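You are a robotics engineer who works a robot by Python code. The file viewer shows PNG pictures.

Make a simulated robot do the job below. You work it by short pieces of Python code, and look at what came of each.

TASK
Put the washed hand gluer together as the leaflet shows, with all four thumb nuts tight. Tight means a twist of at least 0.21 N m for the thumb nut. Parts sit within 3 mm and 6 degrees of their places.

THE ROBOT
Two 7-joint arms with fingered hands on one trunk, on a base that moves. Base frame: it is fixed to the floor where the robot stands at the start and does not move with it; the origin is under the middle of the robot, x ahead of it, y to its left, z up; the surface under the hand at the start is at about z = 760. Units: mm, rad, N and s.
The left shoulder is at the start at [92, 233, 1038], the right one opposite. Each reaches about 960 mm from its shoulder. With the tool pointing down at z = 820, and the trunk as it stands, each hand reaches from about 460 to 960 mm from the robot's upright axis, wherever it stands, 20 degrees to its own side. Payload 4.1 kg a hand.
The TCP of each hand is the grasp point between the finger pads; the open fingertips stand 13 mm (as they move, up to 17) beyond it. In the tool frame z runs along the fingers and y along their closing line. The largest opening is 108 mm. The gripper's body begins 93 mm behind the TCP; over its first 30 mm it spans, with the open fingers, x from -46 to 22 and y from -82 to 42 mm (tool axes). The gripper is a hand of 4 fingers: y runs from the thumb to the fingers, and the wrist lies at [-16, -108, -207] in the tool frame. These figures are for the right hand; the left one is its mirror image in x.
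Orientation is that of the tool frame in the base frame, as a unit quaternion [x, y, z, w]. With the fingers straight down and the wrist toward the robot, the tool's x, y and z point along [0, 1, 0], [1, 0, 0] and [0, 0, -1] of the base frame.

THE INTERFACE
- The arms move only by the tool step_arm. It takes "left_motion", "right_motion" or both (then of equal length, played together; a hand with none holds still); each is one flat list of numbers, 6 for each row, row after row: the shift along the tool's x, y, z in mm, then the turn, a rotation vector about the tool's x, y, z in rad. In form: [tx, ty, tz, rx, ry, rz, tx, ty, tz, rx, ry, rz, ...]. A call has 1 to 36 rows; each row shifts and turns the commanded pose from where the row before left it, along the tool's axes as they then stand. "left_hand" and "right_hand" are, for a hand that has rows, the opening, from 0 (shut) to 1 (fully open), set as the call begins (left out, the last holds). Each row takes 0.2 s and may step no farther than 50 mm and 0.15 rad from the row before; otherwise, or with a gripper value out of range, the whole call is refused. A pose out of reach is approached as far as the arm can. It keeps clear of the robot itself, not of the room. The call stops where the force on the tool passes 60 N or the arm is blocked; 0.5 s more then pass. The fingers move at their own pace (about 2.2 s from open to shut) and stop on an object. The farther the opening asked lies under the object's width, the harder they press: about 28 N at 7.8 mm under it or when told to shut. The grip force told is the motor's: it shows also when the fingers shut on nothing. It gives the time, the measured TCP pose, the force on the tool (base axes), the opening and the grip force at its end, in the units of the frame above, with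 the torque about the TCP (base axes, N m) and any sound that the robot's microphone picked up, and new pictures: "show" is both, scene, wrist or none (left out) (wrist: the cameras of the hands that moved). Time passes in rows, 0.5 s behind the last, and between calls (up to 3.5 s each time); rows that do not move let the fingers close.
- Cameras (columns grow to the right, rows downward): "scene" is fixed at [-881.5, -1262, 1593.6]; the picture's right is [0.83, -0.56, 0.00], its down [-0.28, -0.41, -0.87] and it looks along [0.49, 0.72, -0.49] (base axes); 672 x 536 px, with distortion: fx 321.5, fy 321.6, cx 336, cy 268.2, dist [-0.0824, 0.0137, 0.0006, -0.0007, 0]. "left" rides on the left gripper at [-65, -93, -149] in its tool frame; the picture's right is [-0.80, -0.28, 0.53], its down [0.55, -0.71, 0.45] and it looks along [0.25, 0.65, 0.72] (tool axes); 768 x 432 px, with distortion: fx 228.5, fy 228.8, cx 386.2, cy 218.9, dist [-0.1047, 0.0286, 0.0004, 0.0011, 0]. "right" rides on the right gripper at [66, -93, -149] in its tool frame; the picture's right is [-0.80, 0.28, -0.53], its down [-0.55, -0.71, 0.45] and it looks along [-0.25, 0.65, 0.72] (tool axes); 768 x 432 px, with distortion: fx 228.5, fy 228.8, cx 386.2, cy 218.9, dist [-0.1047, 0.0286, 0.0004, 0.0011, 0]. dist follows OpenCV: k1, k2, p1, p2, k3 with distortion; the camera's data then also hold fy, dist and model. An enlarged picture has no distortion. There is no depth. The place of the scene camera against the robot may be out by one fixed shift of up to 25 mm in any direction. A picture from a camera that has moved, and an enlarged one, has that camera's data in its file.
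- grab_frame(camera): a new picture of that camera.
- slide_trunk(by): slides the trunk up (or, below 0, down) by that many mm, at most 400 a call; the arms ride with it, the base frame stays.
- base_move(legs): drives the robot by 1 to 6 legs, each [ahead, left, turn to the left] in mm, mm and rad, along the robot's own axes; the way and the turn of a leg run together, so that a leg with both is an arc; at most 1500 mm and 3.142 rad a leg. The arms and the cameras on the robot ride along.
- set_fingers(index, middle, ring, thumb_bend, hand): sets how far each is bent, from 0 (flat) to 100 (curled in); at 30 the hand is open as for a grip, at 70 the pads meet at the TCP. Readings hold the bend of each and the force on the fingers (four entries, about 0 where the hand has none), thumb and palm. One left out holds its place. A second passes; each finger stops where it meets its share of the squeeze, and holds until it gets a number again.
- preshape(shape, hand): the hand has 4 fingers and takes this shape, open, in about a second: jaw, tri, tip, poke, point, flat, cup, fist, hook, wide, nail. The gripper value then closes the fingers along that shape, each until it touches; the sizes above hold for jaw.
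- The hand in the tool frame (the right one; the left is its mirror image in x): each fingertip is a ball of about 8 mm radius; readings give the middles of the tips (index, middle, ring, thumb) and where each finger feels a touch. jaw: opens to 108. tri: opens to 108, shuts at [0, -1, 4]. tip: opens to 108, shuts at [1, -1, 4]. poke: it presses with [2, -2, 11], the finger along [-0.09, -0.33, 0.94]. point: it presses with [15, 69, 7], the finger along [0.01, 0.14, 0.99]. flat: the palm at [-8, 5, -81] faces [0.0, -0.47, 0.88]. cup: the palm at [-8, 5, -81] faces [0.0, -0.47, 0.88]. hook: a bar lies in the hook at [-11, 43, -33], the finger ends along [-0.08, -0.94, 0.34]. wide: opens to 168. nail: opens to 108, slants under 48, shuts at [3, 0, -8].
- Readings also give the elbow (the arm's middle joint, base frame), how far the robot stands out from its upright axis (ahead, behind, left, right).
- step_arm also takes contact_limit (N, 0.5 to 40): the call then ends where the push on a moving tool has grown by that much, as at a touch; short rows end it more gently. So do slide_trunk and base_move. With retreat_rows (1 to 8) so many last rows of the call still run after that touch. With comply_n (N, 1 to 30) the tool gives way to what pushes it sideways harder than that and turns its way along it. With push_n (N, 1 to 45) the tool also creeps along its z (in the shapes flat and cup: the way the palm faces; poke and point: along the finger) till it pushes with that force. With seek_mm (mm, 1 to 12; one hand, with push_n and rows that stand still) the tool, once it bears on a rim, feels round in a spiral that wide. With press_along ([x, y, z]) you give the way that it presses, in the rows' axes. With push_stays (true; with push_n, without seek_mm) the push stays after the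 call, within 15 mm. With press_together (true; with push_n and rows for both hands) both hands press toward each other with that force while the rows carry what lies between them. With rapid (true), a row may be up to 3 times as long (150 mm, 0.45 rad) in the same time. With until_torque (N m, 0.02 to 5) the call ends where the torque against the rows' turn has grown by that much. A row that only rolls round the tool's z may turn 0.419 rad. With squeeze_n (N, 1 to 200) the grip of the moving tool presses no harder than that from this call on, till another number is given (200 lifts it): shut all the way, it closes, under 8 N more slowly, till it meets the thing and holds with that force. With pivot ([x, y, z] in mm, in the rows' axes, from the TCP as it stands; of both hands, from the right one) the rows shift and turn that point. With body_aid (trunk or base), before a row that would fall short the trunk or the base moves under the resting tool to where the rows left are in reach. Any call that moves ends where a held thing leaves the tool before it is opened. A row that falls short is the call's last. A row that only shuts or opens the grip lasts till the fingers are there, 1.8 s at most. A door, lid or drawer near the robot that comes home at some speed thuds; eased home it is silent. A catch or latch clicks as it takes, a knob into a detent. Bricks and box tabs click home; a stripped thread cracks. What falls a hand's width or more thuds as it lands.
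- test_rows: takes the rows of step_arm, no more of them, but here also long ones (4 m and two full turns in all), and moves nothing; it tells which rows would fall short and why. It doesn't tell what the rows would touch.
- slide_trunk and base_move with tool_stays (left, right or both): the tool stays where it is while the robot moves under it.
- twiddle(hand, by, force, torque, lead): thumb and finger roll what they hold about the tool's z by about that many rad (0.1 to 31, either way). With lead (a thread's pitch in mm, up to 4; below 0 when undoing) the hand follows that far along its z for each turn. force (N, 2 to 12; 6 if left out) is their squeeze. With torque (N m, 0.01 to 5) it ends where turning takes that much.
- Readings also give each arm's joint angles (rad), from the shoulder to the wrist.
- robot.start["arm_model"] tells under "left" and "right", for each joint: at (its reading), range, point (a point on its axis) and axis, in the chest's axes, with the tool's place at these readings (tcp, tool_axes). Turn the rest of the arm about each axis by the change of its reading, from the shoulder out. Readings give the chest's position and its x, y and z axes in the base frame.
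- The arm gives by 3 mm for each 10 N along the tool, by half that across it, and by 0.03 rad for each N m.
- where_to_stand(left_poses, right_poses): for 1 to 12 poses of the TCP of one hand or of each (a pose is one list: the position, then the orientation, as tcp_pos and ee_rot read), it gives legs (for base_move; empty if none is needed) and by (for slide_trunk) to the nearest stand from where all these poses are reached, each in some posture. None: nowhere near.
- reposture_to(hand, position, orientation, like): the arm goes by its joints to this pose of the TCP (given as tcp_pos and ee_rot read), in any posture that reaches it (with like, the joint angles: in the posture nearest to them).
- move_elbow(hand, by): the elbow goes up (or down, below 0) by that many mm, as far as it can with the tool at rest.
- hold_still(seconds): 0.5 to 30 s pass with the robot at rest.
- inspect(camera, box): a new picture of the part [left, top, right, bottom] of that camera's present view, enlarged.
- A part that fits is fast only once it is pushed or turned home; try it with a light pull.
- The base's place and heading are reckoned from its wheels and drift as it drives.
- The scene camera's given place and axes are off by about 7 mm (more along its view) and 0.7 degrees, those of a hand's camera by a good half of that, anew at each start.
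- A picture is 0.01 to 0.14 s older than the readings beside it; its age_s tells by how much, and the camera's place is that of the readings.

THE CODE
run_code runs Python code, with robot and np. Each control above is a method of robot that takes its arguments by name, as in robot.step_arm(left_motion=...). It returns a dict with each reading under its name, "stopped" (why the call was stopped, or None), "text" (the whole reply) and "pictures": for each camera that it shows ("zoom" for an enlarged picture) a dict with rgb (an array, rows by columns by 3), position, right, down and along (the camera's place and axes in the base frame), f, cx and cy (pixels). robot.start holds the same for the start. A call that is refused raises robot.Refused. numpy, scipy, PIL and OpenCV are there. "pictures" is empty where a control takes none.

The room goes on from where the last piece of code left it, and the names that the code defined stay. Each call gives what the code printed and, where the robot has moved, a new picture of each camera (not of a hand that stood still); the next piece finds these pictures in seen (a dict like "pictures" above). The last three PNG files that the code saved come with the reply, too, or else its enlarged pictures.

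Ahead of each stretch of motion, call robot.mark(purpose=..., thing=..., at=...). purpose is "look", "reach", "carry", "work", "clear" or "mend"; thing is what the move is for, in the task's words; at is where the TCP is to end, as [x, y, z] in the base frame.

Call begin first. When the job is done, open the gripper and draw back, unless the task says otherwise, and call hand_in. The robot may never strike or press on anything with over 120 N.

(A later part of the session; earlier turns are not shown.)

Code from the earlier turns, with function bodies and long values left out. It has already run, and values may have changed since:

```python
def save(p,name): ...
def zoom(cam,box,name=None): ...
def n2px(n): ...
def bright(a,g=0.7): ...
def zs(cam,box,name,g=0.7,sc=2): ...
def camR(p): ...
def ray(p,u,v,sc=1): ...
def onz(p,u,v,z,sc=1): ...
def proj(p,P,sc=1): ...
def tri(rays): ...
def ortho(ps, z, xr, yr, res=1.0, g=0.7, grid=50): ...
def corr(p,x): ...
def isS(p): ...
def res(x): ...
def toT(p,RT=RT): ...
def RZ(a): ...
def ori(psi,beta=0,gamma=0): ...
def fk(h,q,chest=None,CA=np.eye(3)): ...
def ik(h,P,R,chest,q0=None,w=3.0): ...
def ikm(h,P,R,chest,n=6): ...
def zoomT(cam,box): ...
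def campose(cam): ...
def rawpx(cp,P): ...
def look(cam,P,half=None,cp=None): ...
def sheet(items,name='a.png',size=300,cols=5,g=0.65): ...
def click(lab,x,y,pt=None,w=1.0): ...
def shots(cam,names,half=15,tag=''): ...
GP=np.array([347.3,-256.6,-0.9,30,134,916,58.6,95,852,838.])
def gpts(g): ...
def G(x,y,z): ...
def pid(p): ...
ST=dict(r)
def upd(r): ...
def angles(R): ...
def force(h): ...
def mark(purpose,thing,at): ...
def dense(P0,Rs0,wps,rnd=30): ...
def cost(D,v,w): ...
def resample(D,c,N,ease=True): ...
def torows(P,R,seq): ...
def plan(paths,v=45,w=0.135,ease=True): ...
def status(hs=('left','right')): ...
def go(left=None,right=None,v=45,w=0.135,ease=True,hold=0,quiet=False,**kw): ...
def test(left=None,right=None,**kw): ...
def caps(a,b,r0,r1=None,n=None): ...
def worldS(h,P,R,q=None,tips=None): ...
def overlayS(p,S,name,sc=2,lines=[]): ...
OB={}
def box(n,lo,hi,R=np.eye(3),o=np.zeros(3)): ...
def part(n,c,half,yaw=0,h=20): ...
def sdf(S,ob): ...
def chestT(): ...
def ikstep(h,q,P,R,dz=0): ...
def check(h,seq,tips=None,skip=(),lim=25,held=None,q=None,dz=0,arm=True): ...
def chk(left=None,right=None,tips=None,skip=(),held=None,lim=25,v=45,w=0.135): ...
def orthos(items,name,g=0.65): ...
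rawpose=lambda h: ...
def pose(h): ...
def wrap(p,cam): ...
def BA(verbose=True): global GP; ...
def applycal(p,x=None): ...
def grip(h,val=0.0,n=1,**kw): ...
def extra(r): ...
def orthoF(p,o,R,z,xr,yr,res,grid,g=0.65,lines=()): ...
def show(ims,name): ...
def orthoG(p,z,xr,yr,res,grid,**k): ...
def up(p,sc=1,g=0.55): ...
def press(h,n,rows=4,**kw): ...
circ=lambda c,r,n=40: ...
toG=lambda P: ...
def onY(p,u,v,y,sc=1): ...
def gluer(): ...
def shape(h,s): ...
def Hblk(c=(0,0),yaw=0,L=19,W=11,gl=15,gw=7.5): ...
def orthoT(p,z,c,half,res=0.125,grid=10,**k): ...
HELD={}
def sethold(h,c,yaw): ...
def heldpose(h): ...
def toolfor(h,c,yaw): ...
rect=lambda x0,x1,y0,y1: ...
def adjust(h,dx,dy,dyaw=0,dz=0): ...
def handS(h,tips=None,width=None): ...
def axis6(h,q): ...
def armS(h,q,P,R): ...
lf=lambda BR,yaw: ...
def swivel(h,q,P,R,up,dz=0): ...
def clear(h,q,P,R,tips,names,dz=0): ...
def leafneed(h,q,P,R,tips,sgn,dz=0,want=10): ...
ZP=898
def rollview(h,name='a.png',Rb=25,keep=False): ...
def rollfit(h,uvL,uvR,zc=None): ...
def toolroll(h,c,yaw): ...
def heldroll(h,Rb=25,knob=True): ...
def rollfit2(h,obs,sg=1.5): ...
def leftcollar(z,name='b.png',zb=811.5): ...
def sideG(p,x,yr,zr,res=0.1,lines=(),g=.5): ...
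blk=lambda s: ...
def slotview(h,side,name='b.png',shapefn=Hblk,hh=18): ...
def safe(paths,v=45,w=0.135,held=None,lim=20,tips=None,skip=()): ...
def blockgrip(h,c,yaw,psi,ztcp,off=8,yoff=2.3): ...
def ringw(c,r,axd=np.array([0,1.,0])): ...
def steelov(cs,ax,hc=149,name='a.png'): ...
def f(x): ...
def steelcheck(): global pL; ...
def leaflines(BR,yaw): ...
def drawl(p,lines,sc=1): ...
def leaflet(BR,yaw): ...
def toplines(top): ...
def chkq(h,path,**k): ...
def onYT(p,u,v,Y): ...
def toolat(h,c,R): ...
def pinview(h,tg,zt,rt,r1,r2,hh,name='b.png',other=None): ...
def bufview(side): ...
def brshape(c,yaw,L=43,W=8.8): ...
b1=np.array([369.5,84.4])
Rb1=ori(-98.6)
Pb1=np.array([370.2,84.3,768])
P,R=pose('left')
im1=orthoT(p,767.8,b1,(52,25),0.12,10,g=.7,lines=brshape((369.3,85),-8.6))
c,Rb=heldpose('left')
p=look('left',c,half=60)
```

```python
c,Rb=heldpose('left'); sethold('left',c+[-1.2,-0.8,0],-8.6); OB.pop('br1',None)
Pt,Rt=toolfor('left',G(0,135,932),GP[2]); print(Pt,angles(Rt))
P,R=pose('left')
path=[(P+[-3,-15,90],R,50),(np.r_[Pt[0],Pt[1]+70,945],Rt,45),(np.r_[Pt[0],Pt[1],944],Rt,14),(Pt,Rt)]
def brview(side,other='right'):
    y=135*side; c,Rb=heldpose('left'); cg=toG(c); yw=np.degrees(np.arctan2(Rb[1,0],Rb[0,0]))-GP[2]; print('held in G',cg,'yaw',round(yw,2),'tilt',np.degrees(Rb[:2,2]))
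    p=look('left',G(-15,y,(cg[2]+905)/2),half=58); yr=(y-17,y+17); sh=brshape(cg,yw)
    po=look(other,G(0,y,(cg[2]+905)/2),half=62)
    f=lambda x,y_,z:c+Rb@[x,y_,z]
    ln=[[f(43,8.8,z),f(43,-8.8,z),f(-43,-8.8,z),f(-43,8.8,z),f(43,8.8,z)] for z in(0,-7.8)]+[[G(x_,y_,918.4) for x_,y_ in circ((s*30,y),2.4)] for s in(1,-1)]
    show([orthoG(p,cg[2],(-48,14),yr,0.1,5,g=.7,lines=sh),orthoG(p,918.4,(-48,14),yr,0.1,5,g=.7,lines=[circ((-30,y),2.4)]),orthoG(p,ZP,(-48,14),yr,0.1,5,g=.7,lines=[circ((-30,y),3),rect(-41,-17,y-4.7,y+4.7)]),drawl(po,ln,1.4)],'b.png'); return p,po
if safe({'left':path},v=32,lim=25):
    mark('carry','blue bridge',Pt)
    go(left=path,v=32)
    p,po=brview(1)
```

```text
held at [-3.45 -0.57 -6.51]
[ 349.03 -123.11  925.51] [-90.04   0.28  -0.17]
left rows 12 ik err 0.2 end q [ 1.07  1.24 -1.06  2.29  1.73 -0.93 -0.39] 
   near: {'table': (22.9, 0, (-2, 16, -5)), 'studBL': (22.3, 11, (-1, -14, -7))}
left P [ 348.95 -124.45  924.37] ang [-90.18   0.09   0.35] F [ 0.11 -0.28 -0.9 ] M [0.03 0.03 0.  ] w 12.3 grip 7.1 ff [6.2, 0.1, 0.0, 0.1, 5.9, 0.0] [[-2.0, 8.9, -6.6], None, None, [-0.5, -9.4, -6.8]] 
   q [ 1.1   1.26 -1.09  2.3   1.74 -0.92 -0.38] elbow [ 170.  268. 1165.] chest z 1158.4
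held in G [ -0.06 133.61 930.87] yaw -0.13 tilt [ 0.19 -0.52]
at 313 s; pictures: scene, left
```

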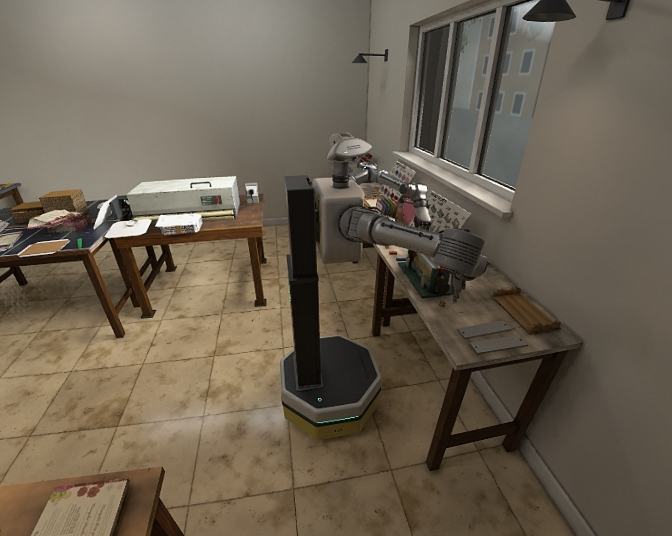

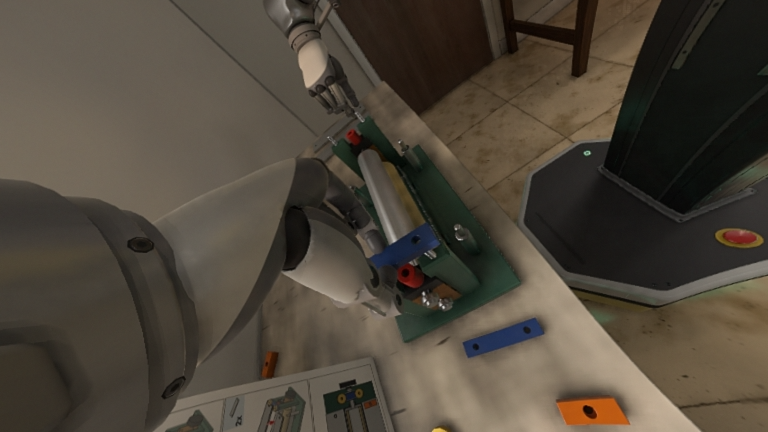

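View /workdir/runs/start0/b.png

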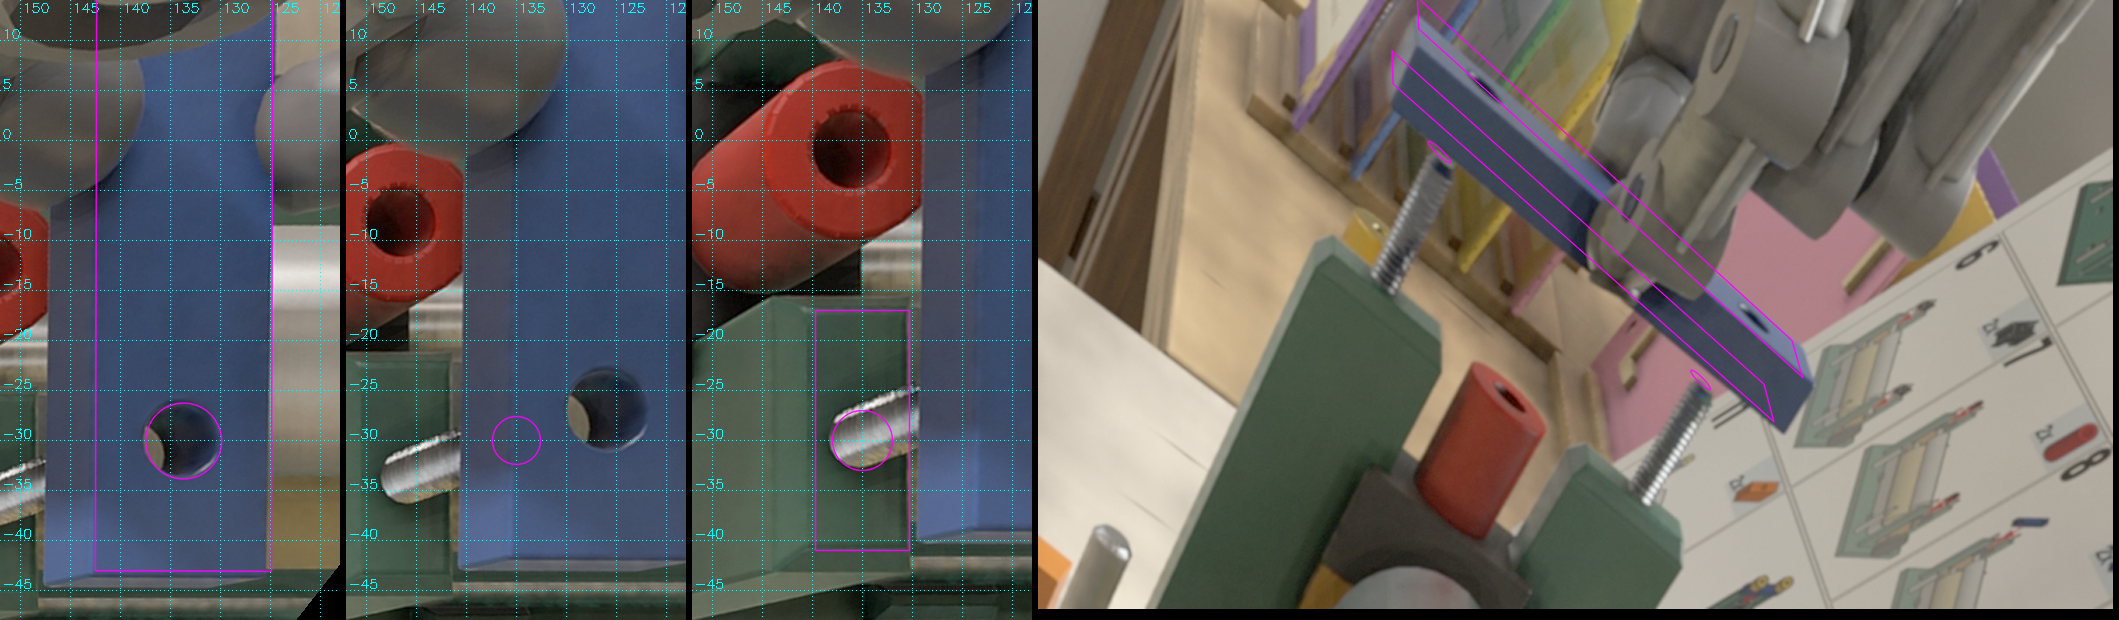

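```python
Pa,Ra=adjust('left',-0.1,1.7,0.25)
mark('carry','blue bridge',np.r_[Pa[:2],899.5])
r=go(left=[(Pa+[0,0,-0.5],Ra),(np.r_[Pa[:2],897],Ra)],v=2.5,ease=False,contact_limit=2.5)
p,po=brview(1)
```

```text
STOPPED stopped in row 6 (left hand): the force on the tool changed by as much as was asked; the commanded pose now lies on the row's line, as far along as the tool got
  >> stopped in row 6 (left hand): the force on the tool changed by as much as was asked; the commanded pose now lies on the row's line, as far along as the tool got
left P [ 348.86 -123.75  914.37] ang [-89.64   0.06   0.26] F [-0.48  0.12 -1.5 ] M [-0.03  0.03  0.  ] w 12.4 grip 6.9 ff [5.5, 0.1, 0.0, 0.1, 6.0, 0.0] [[-1.3, 8.6, -7.1], None, None, [-0.7, -9.3, -7.7]] 
   q [ 1.08  1.25 -1.1   2.3   1.71 -0.9  -0.38] elbow [ 171.  268. 1161.] chest z 1158.4
held in G [ -0.15 134.28 920.88] yaw 0.41 tilt [ 0.23 -0.43]
at 315 s; pictures: scene, left
```

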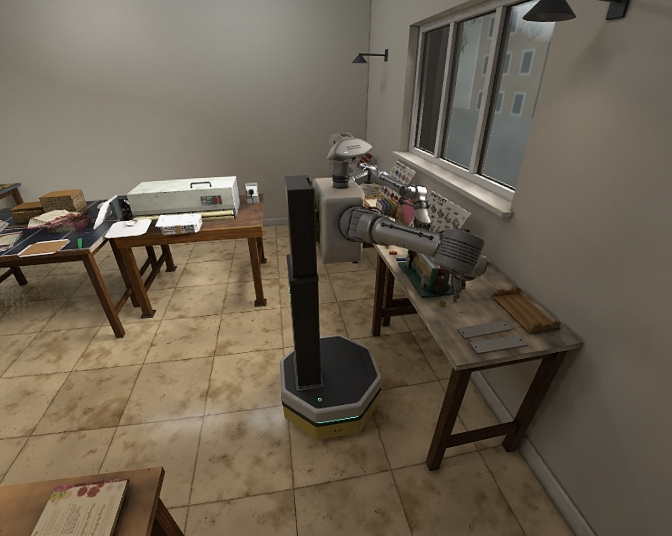

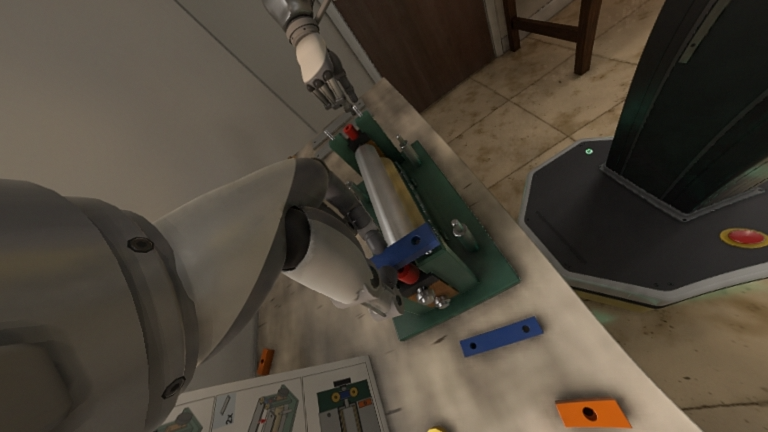

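View /workdir/runs/start0/b.png

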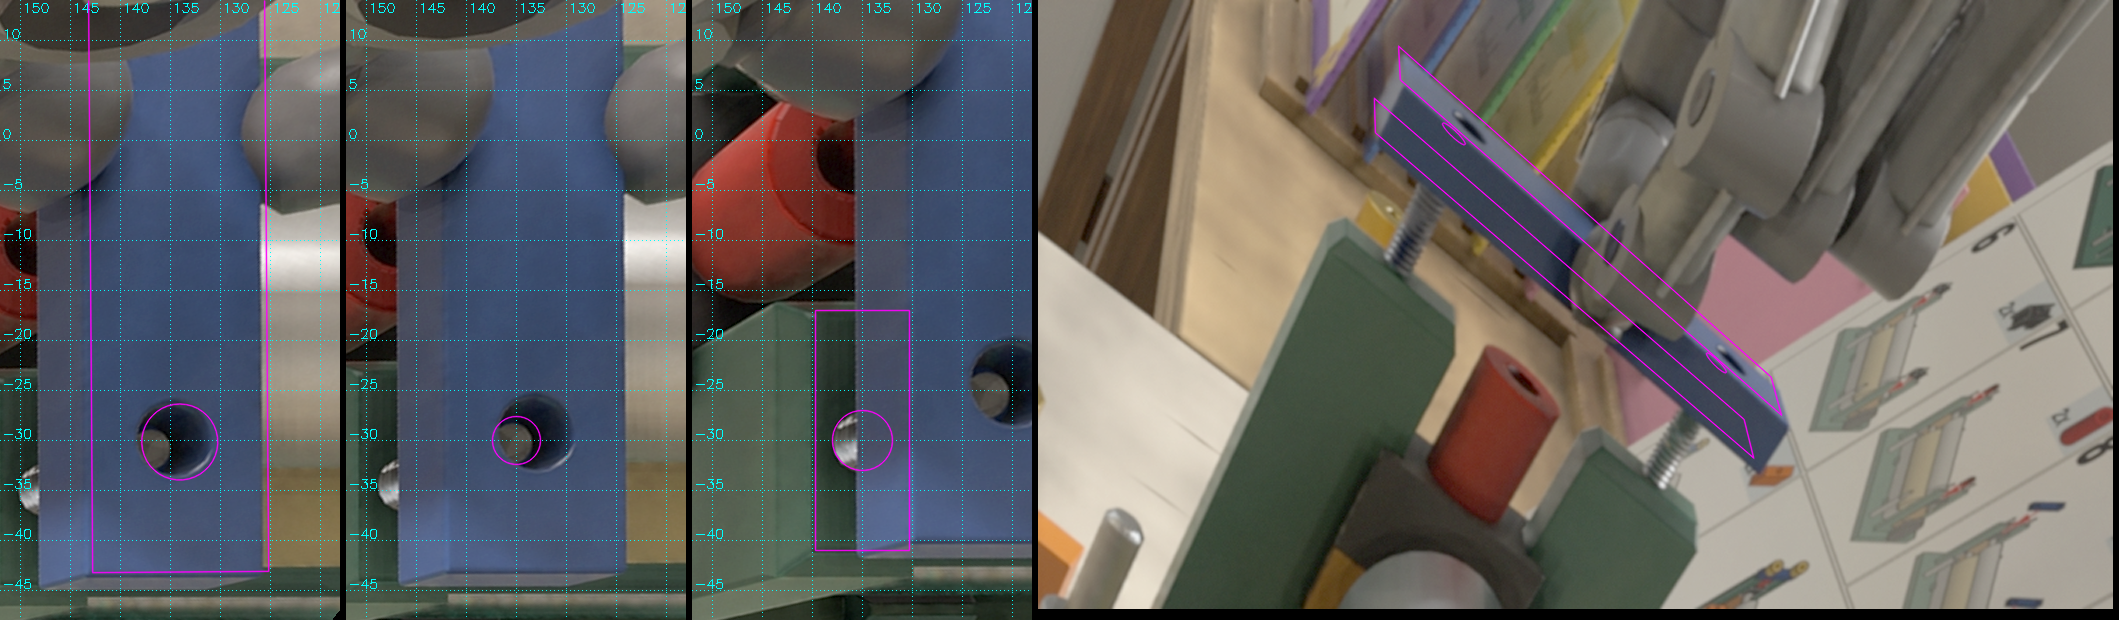

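```python
Pa,Ra=adjust('left',0,0.3,0)
r=go(left=[(np.r_[Pa[:2],897],Ra)],v=3,ease=False,contact_limit=4)
c=toG(heldpose('left')[0]); print(c)
if c[2]<910:
    mark('clear','blue bridge',pose('left')[0])
    r=grip('left',0.26)
p,po=brview(1); show([up(p),up(po)],'c.png')
```

```text
STOPPED stopped in row 6 (left hand): the force on the tool changed by as much as was asked; the commanded pose now lies on the row's line, as far along as the tool got
  >> stopped in row 6 (left hand): the force on the tool changed by as much as was asked; the commanded pose now lies on the row's line, as far along as the tool got
left P [ 349.21 -123.52  901.1 ] ang [-89.68   0.13   0.28] F [0.22 0.52 1.1 ] M [0.01 0.   0.03] w 13.4 grip 6.7 ff [6.0, 0.1, 0.1, 0.1, 6.7, 0.0] [[-2.2, 8.6, -6.4], None, None, [-0.5, -9.8, -7.0]] 
   q [ 1.06  1.24 -1.11  2.29  1.68 -0.89 -0.38] elbow [ 171.  270. 1153.] chest z 1158.4
[  0.19 134.52 907.6 ]
left P [ 348.91 -122.54  900.03] ang [-89.62   0.19   0.23] F [ 0.17 -0.15  0.3 ] M [-0.04 -0.04  0.03] w 27.7 grip 0.1 ff [0.0, 0.1, 0.0, 0.0, 0.0, 0.0]  
   q [ 1.06  1.24 -1.11  2.29  1.68 -0.89 -0.38] elbow [ 172.  270. 1152.] chest z 1158.4
   tips [[-0.9, 22.6, -6.8], [10.1, -3.9, -50.8], [26.3, -7.2, -59.5], [-0.1, -23.0, -8.8]]
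held in G [ -0.12 135.49 906.52] yaw 0.43 tilt [ 0.09 -0.39]
at 319 s; pictures: scene, left, c.png
```

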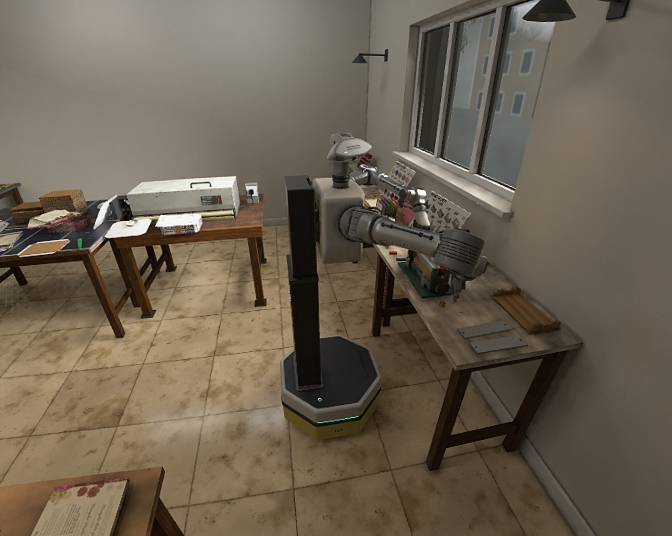

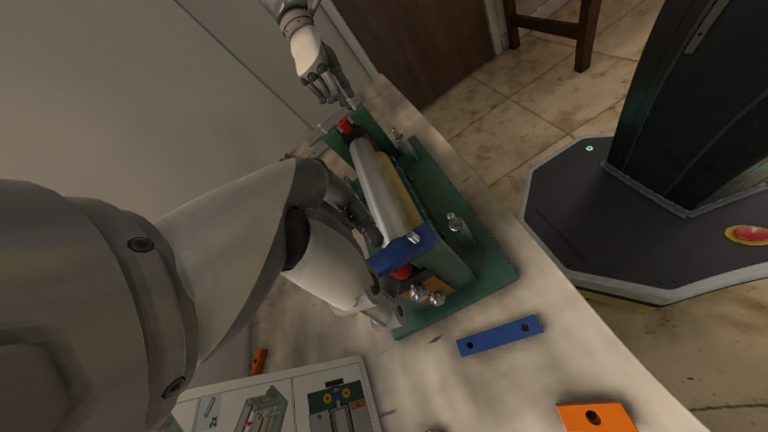

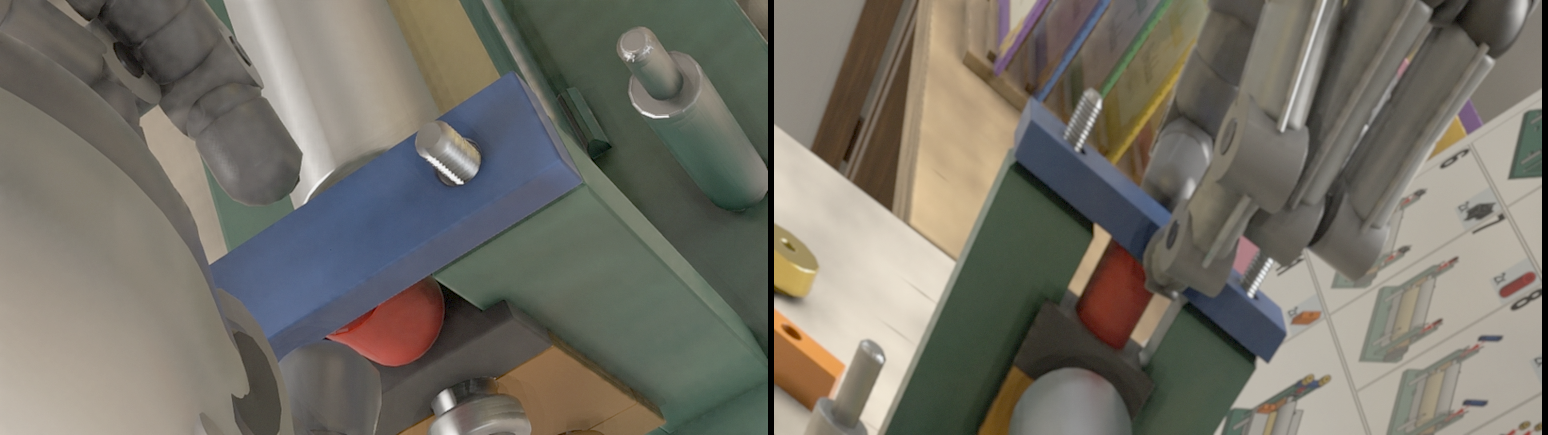

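```python
HELD.pop('left',None)
box('bridgeL',(-43,135-9,898),(43,135+9,906.5),RZ(GP[2]),G(0,0,0)*[1,1,0])
b2=np.array([314.1,-55.5]); Rb2=ori(-92.5,0,-2.5); Pb2=np.array([315.6,-52.6,761.5])
P,R=pose('left')
path=[(P+[0,0,42],R,15),(np.r_[325,-25,935],Rb2,30),(Pb2+[0,20,50],Rb2,20),(Pb2+[0,5,14],Rb2)]
safe({'left':path},lim=20)
print(chkq('left',path+[(Pb2+[0,0,8],Rb2),(Pb2,Rb2)],lim=12,skip=('bridgeL','bufL','studBL','table')))
```

```text
left rows 9 ik err 0.3 end q [ 0.77  1.3  -1.15  2.19  1.71 -0.75 -0.8 ] 
   near: {'studBL': (15.0, 0, (10, 6, -24)), 'bufL': (17.3, 0, (-1, 23, -5)), 'bridgeL': (9.9, 0, (-1, 23, -5)), 'br2': (6.3, 8, (-1, 23, -5)), 'colsL': (11.9, 8, (33, 24, -95)), 'table': (12.8, 8, (0, -23, -7)), 'gbase': (19.4, 8, (-1, 27, -11)), 'postFL': (16.1, 8, (-5, 44, -44)), 'colgL': (16.3, 8, (31, 24, -47)), 'blkL': (18.2, 8, (-5, 44, -44))}
left rows 9 ik err 0.3 end q [ 0.76  1.27 -1.17  2.17  1.67 -0.74 -0.79]     near: {'br2': (0.3, 8, (-1, 23, -5)), 'colsL': (6.7, 8, (33, 24, -95)), 'gbase': (7.1, 8, (-2, 31, -17)), 'postFL': (11.1, 8, (-5, 44, -44)), 'colgL': (10.3, 8, (33, 25, -60))}
at 319 s; pictures: scene
```

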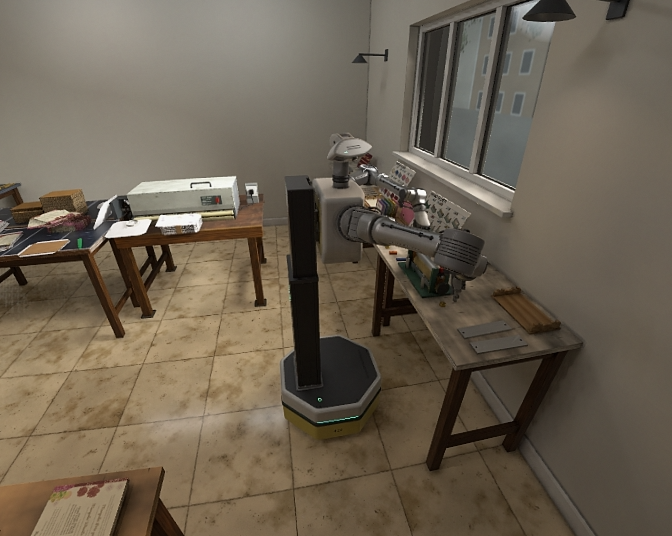

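```python
Rb2=ori(-94,0,-1.5); Pb2=np.array([315.8,-54.2,761.5])
path=[(P+[0,0,42],R,15),(np.r_[325,-25,935],Rb2,30),(Pb2+[0,22,55],Rb2,20),(Pb2+[0,6,16],Rb2)]
mark('reach','blue bridge',Pb2+[0,6,16])
go(left=path,v=40)
p=look('left',np.r_[b2,765],half=60); p2=look('left',G(-10,150,830),half=70)
show([orthoT(p,767.8,b2,(52,25),0.12,10,g=.7,lines=brshape(b2,-6.3)),up(p2)],'b.png')
```

```text
left P [316.33 -46.99 778.21] ang [-93.87  -0.22  -1.49] F [ 0.25  0.43 -0.2 ] M [ 0.01 -0.01  0.01] w 27.7 grip 0.1 ff [0.1, 0.0, 0.1, 0.1, 0.0, 0.0]  
   q [ 0.77  1.29 -1.15  2.19  1.7  -0.78 -0.81] elbow [ 117.  297. 1110.] chest z 1162.5
at 321 s; pictures: scene, left, b.png
```

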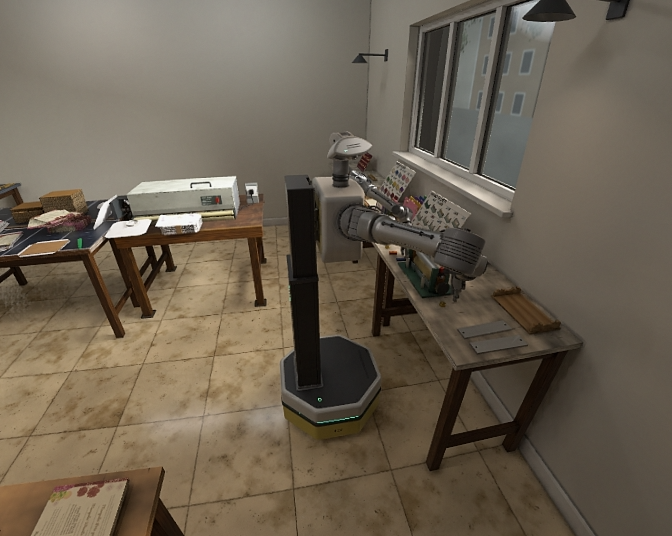

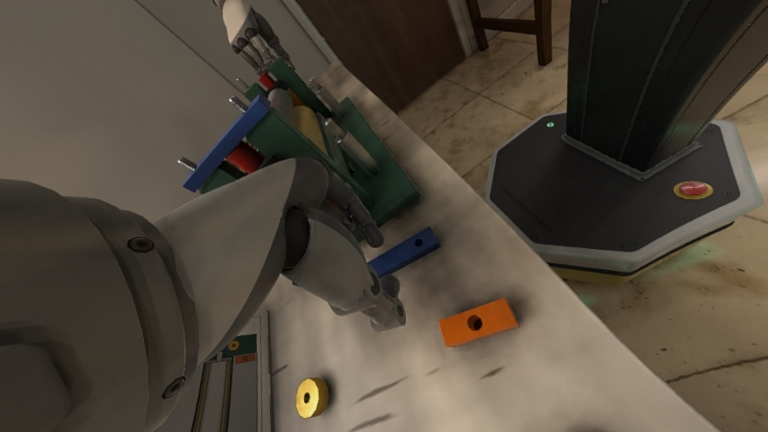

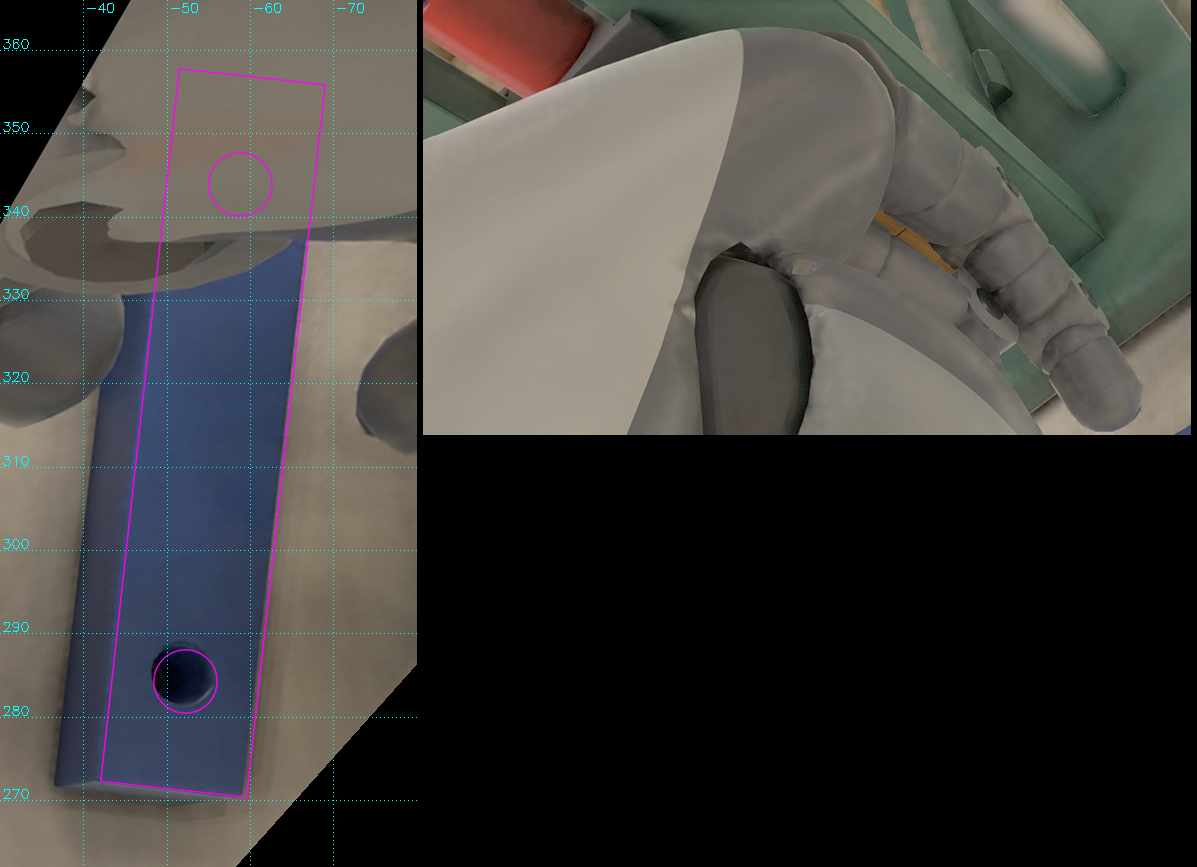

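```python
Pb2=np.array([316.1,-54.0,762.5])
mark('reach','blue bridge',Pb2)
r=go(left=[(Pb2+[0,0,10],Rb2,3),(Pb2,Rb2)],v=4,ease=False,contact_limit=3.5)
r=press('left',3,rows=5)
print(ST['left_fingertips'],ST.get('left_mean force'))
```

```text
STOPPED stopped in row 5 (left hand): the force on the tool changed by as much as was asked; the commanded pose now lies on the row's line, as far along as the tool got
  >> stopped in row 5 (left hand): the force on the tool changed by as much as was asked; the commanded pose now lies on the row's line, as far along as the tool got
left P [315.91 -54.2  764.  ] ang [-94.37   0.25  -1.64] F [ 0.14 -0.59 -0.2 ] M [-0.07 -0.02 -0.02] w 27.3 grip 0.1 ff [0.0, 0.1, 0.0, 0.0, 0.0, 0.0]  
   q [ 0.75  1.26 -1.16  2.17  1.66 -0.76 -0.81] elbow [ 122.  293. 1095.] chest z 1162.4
left P [315.27 -54.74 762.51] ang [-94.41   0.37  -1.8 ] F [-0.54  3.13  3.1 ] M [-0.16 -0.01  0.01] w 27.6 grip 0.0 ff [5.4, 0.1, 0.0, 0.0, 0.1, 0.1] [[1.0, 41.9, -14.4], None, None, None] 
   q [ 0.75  1.26 -1.16  2.17  1.66 -0.76 -0.81] elbow [ 120.  294. 1098.] chest z 1162.5
[[-2.2, 21.6, -8.7], [10.1, -3.9, -50.8], [26.3, -7.2, -59.5], [-0.1, -23.0, -8.8]] [1.34, 1.76, 2.46]
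at 324 s; pictures: scene, left
```

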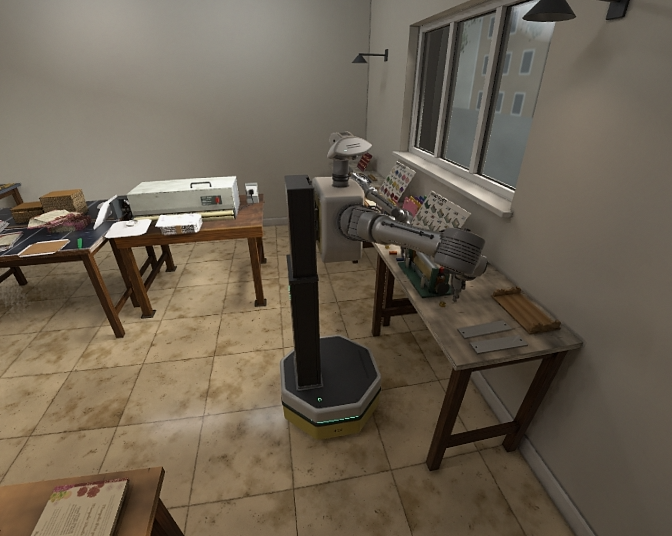

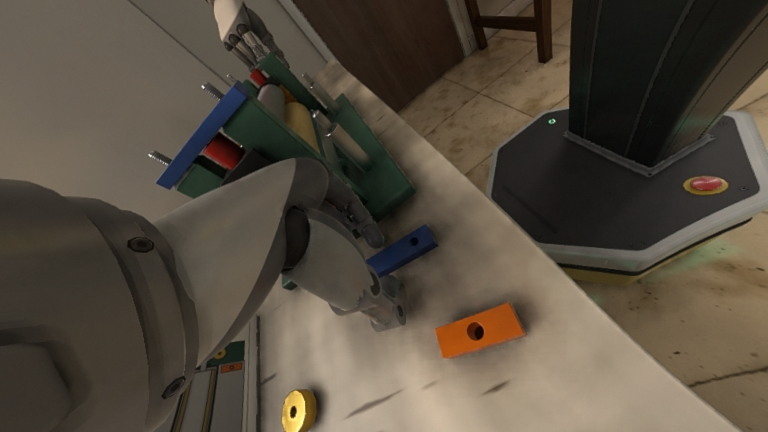

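```python
P,R=pose('left')
r=go(left=[(P+[0.3,4.2,-0.3],ori(-95,0,-0.8))],v=3,ease=False,quiet=True)
r=press('left',3,rows=6)
print(ST['left_fingertips'],ST.get('left_mean force'))
```

```text
left P [316.28 -50.56 760.17] ang [-94.92  -0.12  -0.78] F [-0.4 -0.6  0.8] M [-0.01  0.05 -0.01] w 29.8 grip 0.0 ff [1.6, 0.0, 0.0, 0.0, 0.0, 0.0] [[-5.6, 18.5, -0.9], None, None, None] 
   q [ 0.76  1.26 -1.17  2.16  1.66 -0.78 -0.81] elbow [ 121.  291. 1095.] chest z 1162.4
[[-1.2, 21.8, -8.3], [10.1, -3.9, -50.8], [26.3, -7.2, -59.5], [0.0, -21.9, -8.7]] [-0.08, -0.08, 2.01]
at 326 s; pictures: scene, left
```

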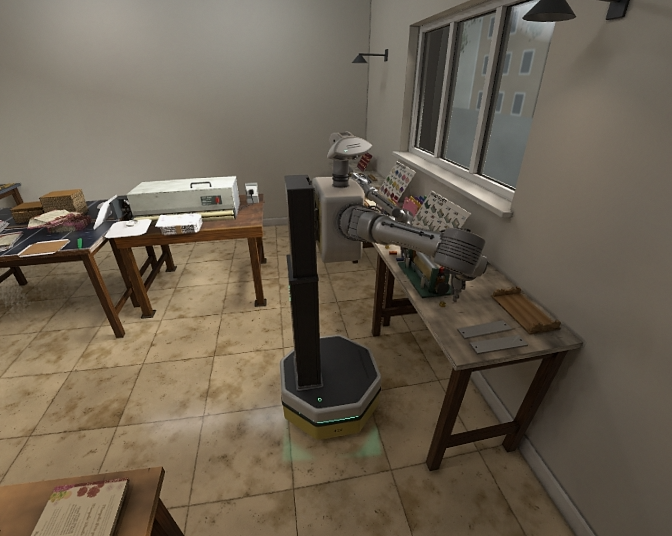

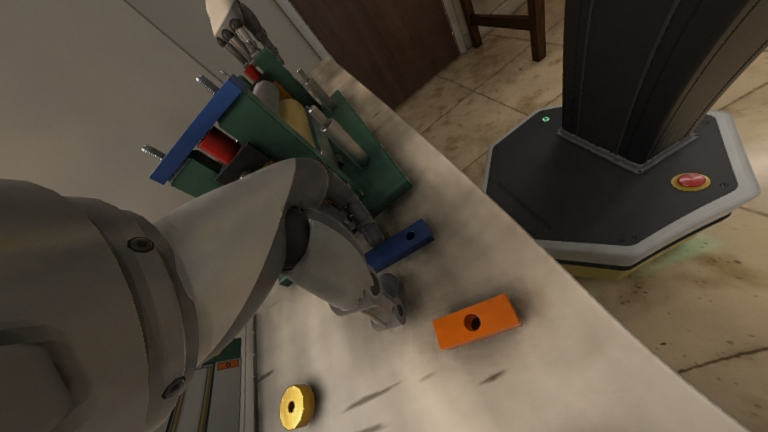

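```python
r=press('left',3,rows=6,left_hand=0.0,squeeze_n=7)
print(ST['left_fingertips'])
P,R=pose('left')
p=look('left',np.r_[b2,765],half=60)
c0=np.array([314.4,-52,767.8])
im1=orthoT(p,767.8,b2,(52,25),0.12,10,g=.7,lines=brshape(c0,-6.3))
sethold('left',c0,-6.3)
mark('carry','blue bridge',P+[0,6,18])
r=go(left=[(P+[0,0,6],R,3),(P+[0,6,18],R)],v=6)
c,Rb=heldpose('left')
p=look('left',c,half=60)
show([im1,orthoT(p,c[2],c,(52,25),0.12,10,g=.7,lines=brshape(c,-6.3)),up(p)],'b.png'); print(c)
```

```text
left P [316.78 -51.84 759.9 ] ang [-94.96  -0.09  -0.74] F [ 0.01 -0.54  2.3 ] M [-0.06  0.02  0.02] w 16.1 grip 6.9 ff [7.3, 0.0, 0.1, 0.0, 5.4, 0.0] [[-2.5, 13.7, -6.4], None, None, [-2.0, -4.7, -9.4]] 
   q [ 0.76  1.25 -1.17  2.16  1.66 -0.78 -0.81] elbow [ 123.  290. 1094.] chest z 1162.4
[[-1.5, 18.9, -8.8], [9.3, -2.2, -63.5], [27.1, -4.3, -70.4], [-2.5, -11.3, -8.3]]
held at [-2.36  0.47 -7.89]
left P [315.95 -44.97 776.49] ang [-94.92  -0.03  -0.74] F [ 0.71 -0.14 -0.6 ] M [ 0.03  0.   -0.01] w 16.5 grip 7.2 ff [5.2, 0.0, 0.0, 0.1, 5.1, 0.0] [[-2.4, 13.5, -7.5], None, None, [-2.0, -5.2, -8.4]] 
   q [ 0.77  1.29 -1.15  2.19  1.69 -0.8  -0.82] elbow [ 114.  298. 1107.] chest z 1162.4
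[313.56 -45.13 784.39]
at 331 s; pictures: scene, left, b.png
```

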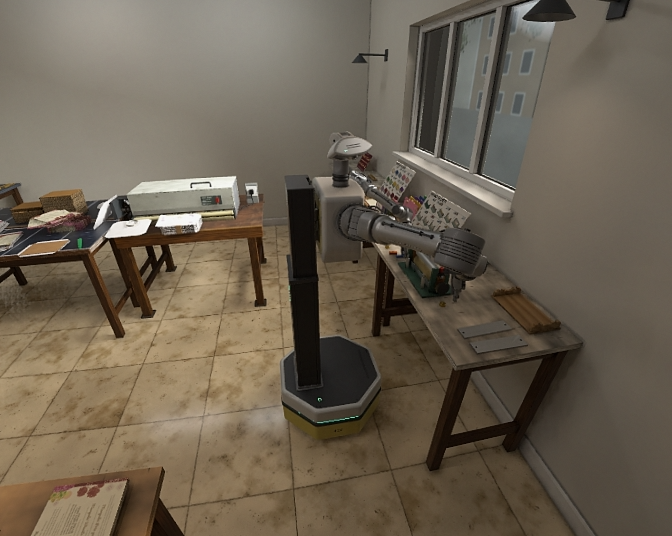

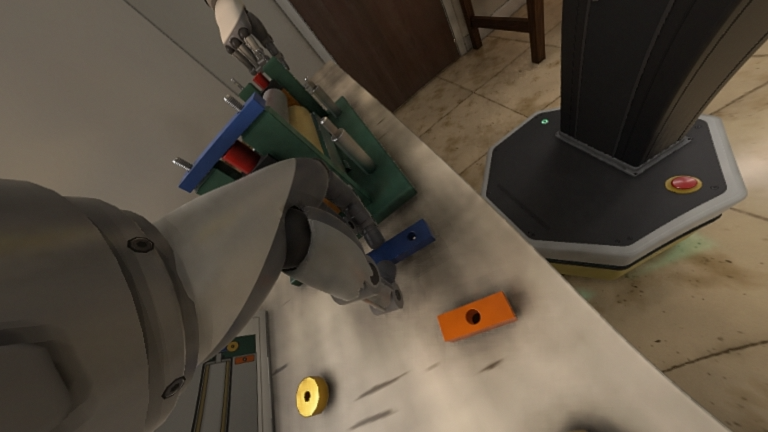

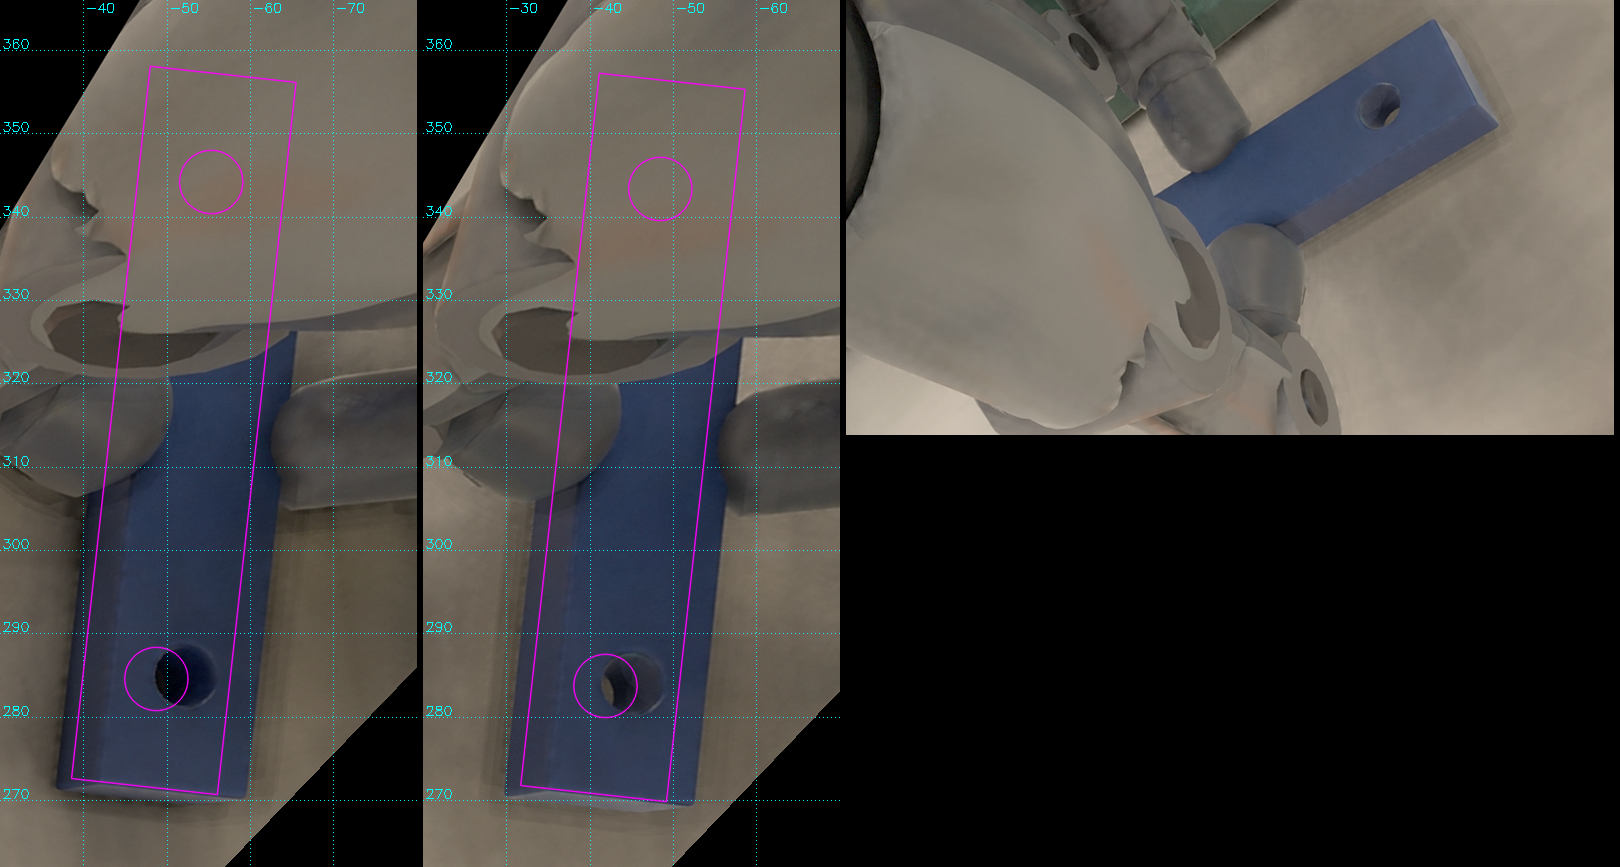

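```python
sethold('left',c+[0.2,-3.3,0],-6.4); OB.pop('br2',None)
Pt,Rt=toolfor('left',G(0,-135,932),GP[2]); print(Pt,angles(Rt))
P,R=pose('left')
path=[(P+[0,18,60],R,30),(np.r_[P[0]+5,P[1]+15,955],Rt,45),(np.r_[Pt[0],Pt[1]+60,952],Rt,45),(np.r_[Pt[0],Pt[1],944],Rt,12),(Pt,Rt)]
hb=[np.r_[HELD['left'][0]+HELD['left'][1]@[x,0,-4],9] for x in np.linspace(-36,36,7)]
if safe({'left':path},v=34,lim=25,held=hb):
    mark('carry','blue bridge',Pt)
    go(left=path,v=34)
    p,po=brview(-1)
```

```text
held at [-1.88  3.74 -7.85]
[ 346.13 -388.84  924.1 ] [-88.78  -0.03  -0.74]
left rows 18 ik err 0.2 end q [ 1.27  0.58 -1.22  2.08  1.27 -1.    0.2 ] 
   near: {'table': (22.4, 0, (-38, 3, -4)), 'postFL': (22.6, 0, (-5, 42, -44)), 'colgL': (20.5, 0, (31, 24, -40)), 'colsL': (15.8, 0, (35, 27, -81)), 'blkL': (24.5, 0, (-5, 42, -44)), 'studFR': (1.9, 17, (-38, 3, -4)), 'studBR': (1.9, 17, (22, 4, -4)), 'postFR': (22.0, 17, (-38, 3, -4)), 'postBR': (22.0, 17, (22, 4, -4)), 'bufR': (22.0, 17, (-2, 4, -4))}
left P [ 347.54 -389.97  921.55] ang [-89.02  -0.23  -0.59] F [-0.48 -0.41 -1.4 ] M [ 0.01  0.04 -0.03] w 16.4 grip 6.5 ff [5.1, 0.1, 0.0, 0.1, 4.9, 0.1] [[-1.9, 12.7, -7.3], None, None, [-2.1, -4.6, -7.4]] 
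   q [ 1.28  0.59 -1.22  2.09  1.28 -0.99  0.2 ] elbow [ 315.   62. 1106.] chest z 1159.1
held in G [   1.42 -136.14  929.45] yaw -0.24 tilt [ 0.2  -0.14]
at 335 s; pictures: scene, left
```

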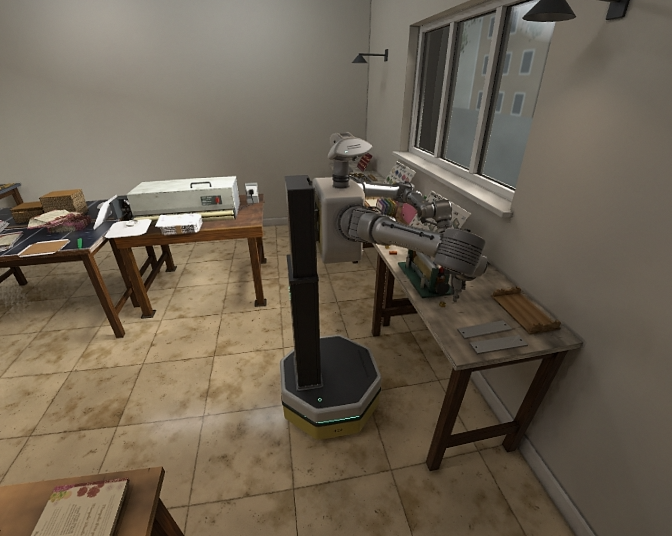

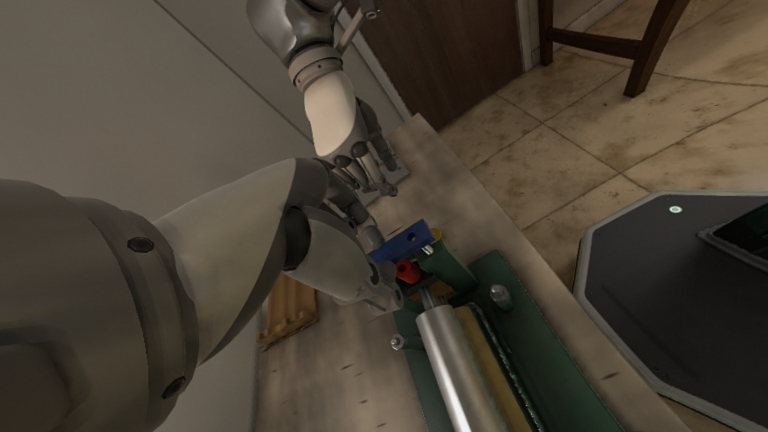

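View /workdir/runs/start0/b.png

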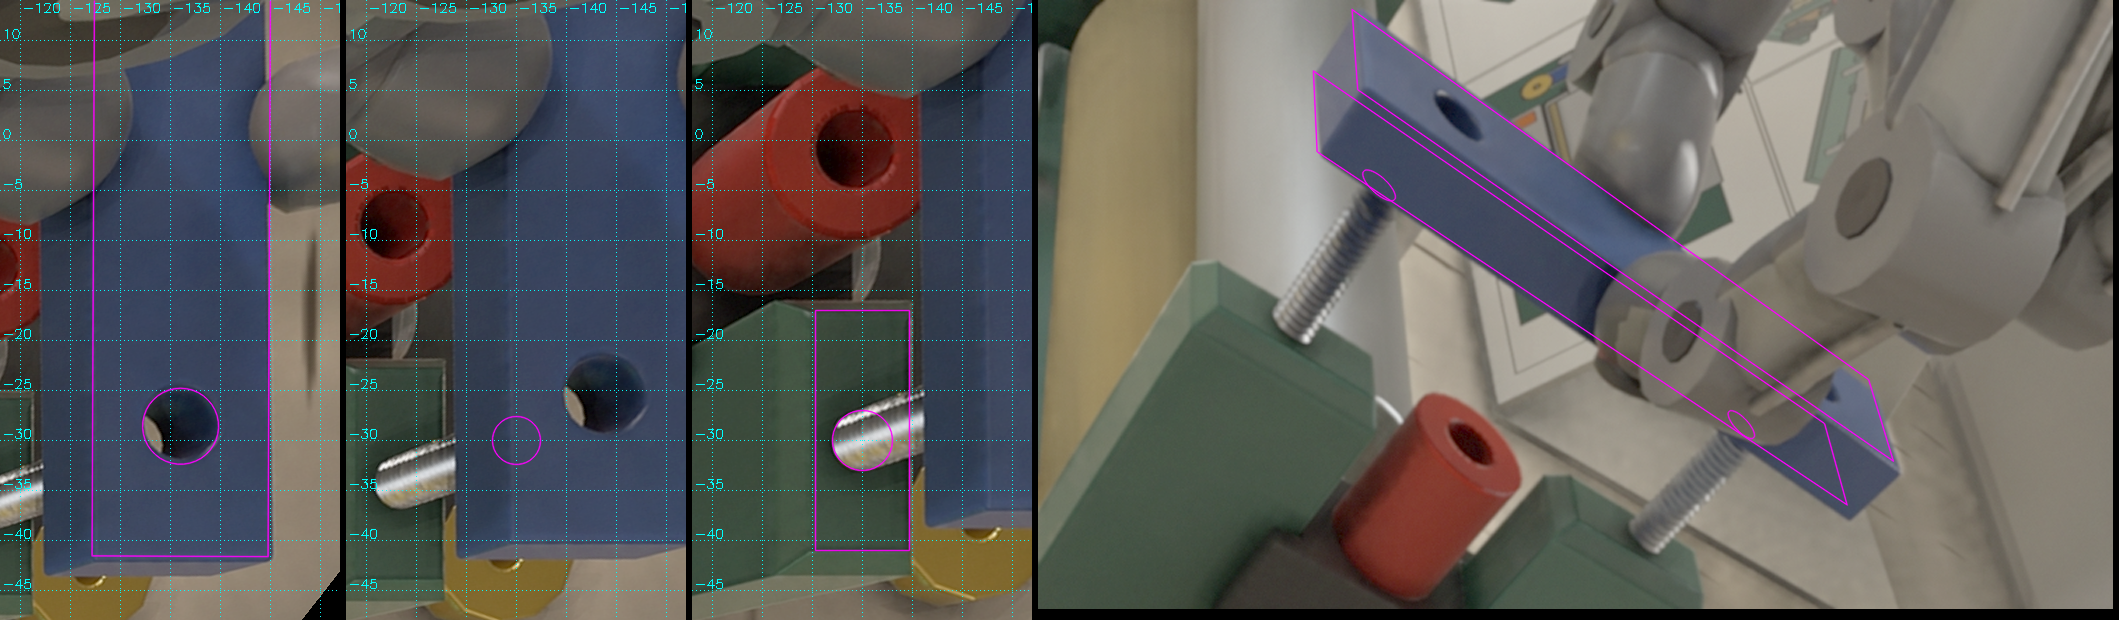

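```python
Pa,Ra=adjust('left',-1.5,0.9,-0.35)
mark('carry','blue bridge',np.r_[Pa[:2],899])
r=go(left=[(Pa+[0,0,-0.3],Ra),(np.r_[Pa[:2],896],Ra)],v=2.5,ease=False,contact_limit=3.5)
c=toG(heldpose('left')[0]); print(c)
if c[2]<910:
    mark('clear','blue bridge',pose('left')[0])
    r=grip('left',0.27)
p,po=brview(-1); show([up(p),up(po)],'c.png')
```

```text
STOPPED stopped in row 11 (left hand): the force on the tool changed by as much as was asked; the commanded pose now lies on the row's line, as far along as the tool got
  >> stopped in row 11 (left hand): the force on the tool changed by as much as was asked; the commanded pose now lies on the row's line, as far along as the tool got
left P [ 346.47 -389.32  899.85] ang [-89.02  -0.21  -0.71] F [-0.03 -0.45  0.9 ] M [ 0.03  0.   -0.01] w 16.2 grip 6.4 ff [6.0, 0.0, 0.1, 0.0, 5.3, 0.0] [[-2.0, 13.3, -8.2], None, None, [-1.7, -4.9, -9.1]] 
   q [ 1.24  0.58 -1.25  2.08  1.23 -0.97  0.19] elbow [ 309.   62. 1092.] chest z 1159.1
[   0.35 -135.48  907.76]
left P [ 346.5  -389.14  899.55] ang [-89.01  -0.22  -0.7 ] F [ 0.08 -0.72 -0.1 ] M [0.   0.   0.01] w 28.9 grip 0.0 ff [0.0, 0.1, 0.0, 0.1, 0.0, 0.1]  
   q [ 1.24  0.58 -1.25  2.08  1.23 -0.97  0.19] elbow [ 309.   62. 1091.] chest z 1159.1
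   tips [[-0.9, 22.7, -8.3], [9.5, -4.0, -52.1], [27.1, -7.8, -60.2], [0.2, -21.4, -9.1]]
held in G [   0.38 -135.3   907.45] yaw -0.24 tilt [ 0.19 -0.03]
at 339 s; pictures: scene, left, c.png
```

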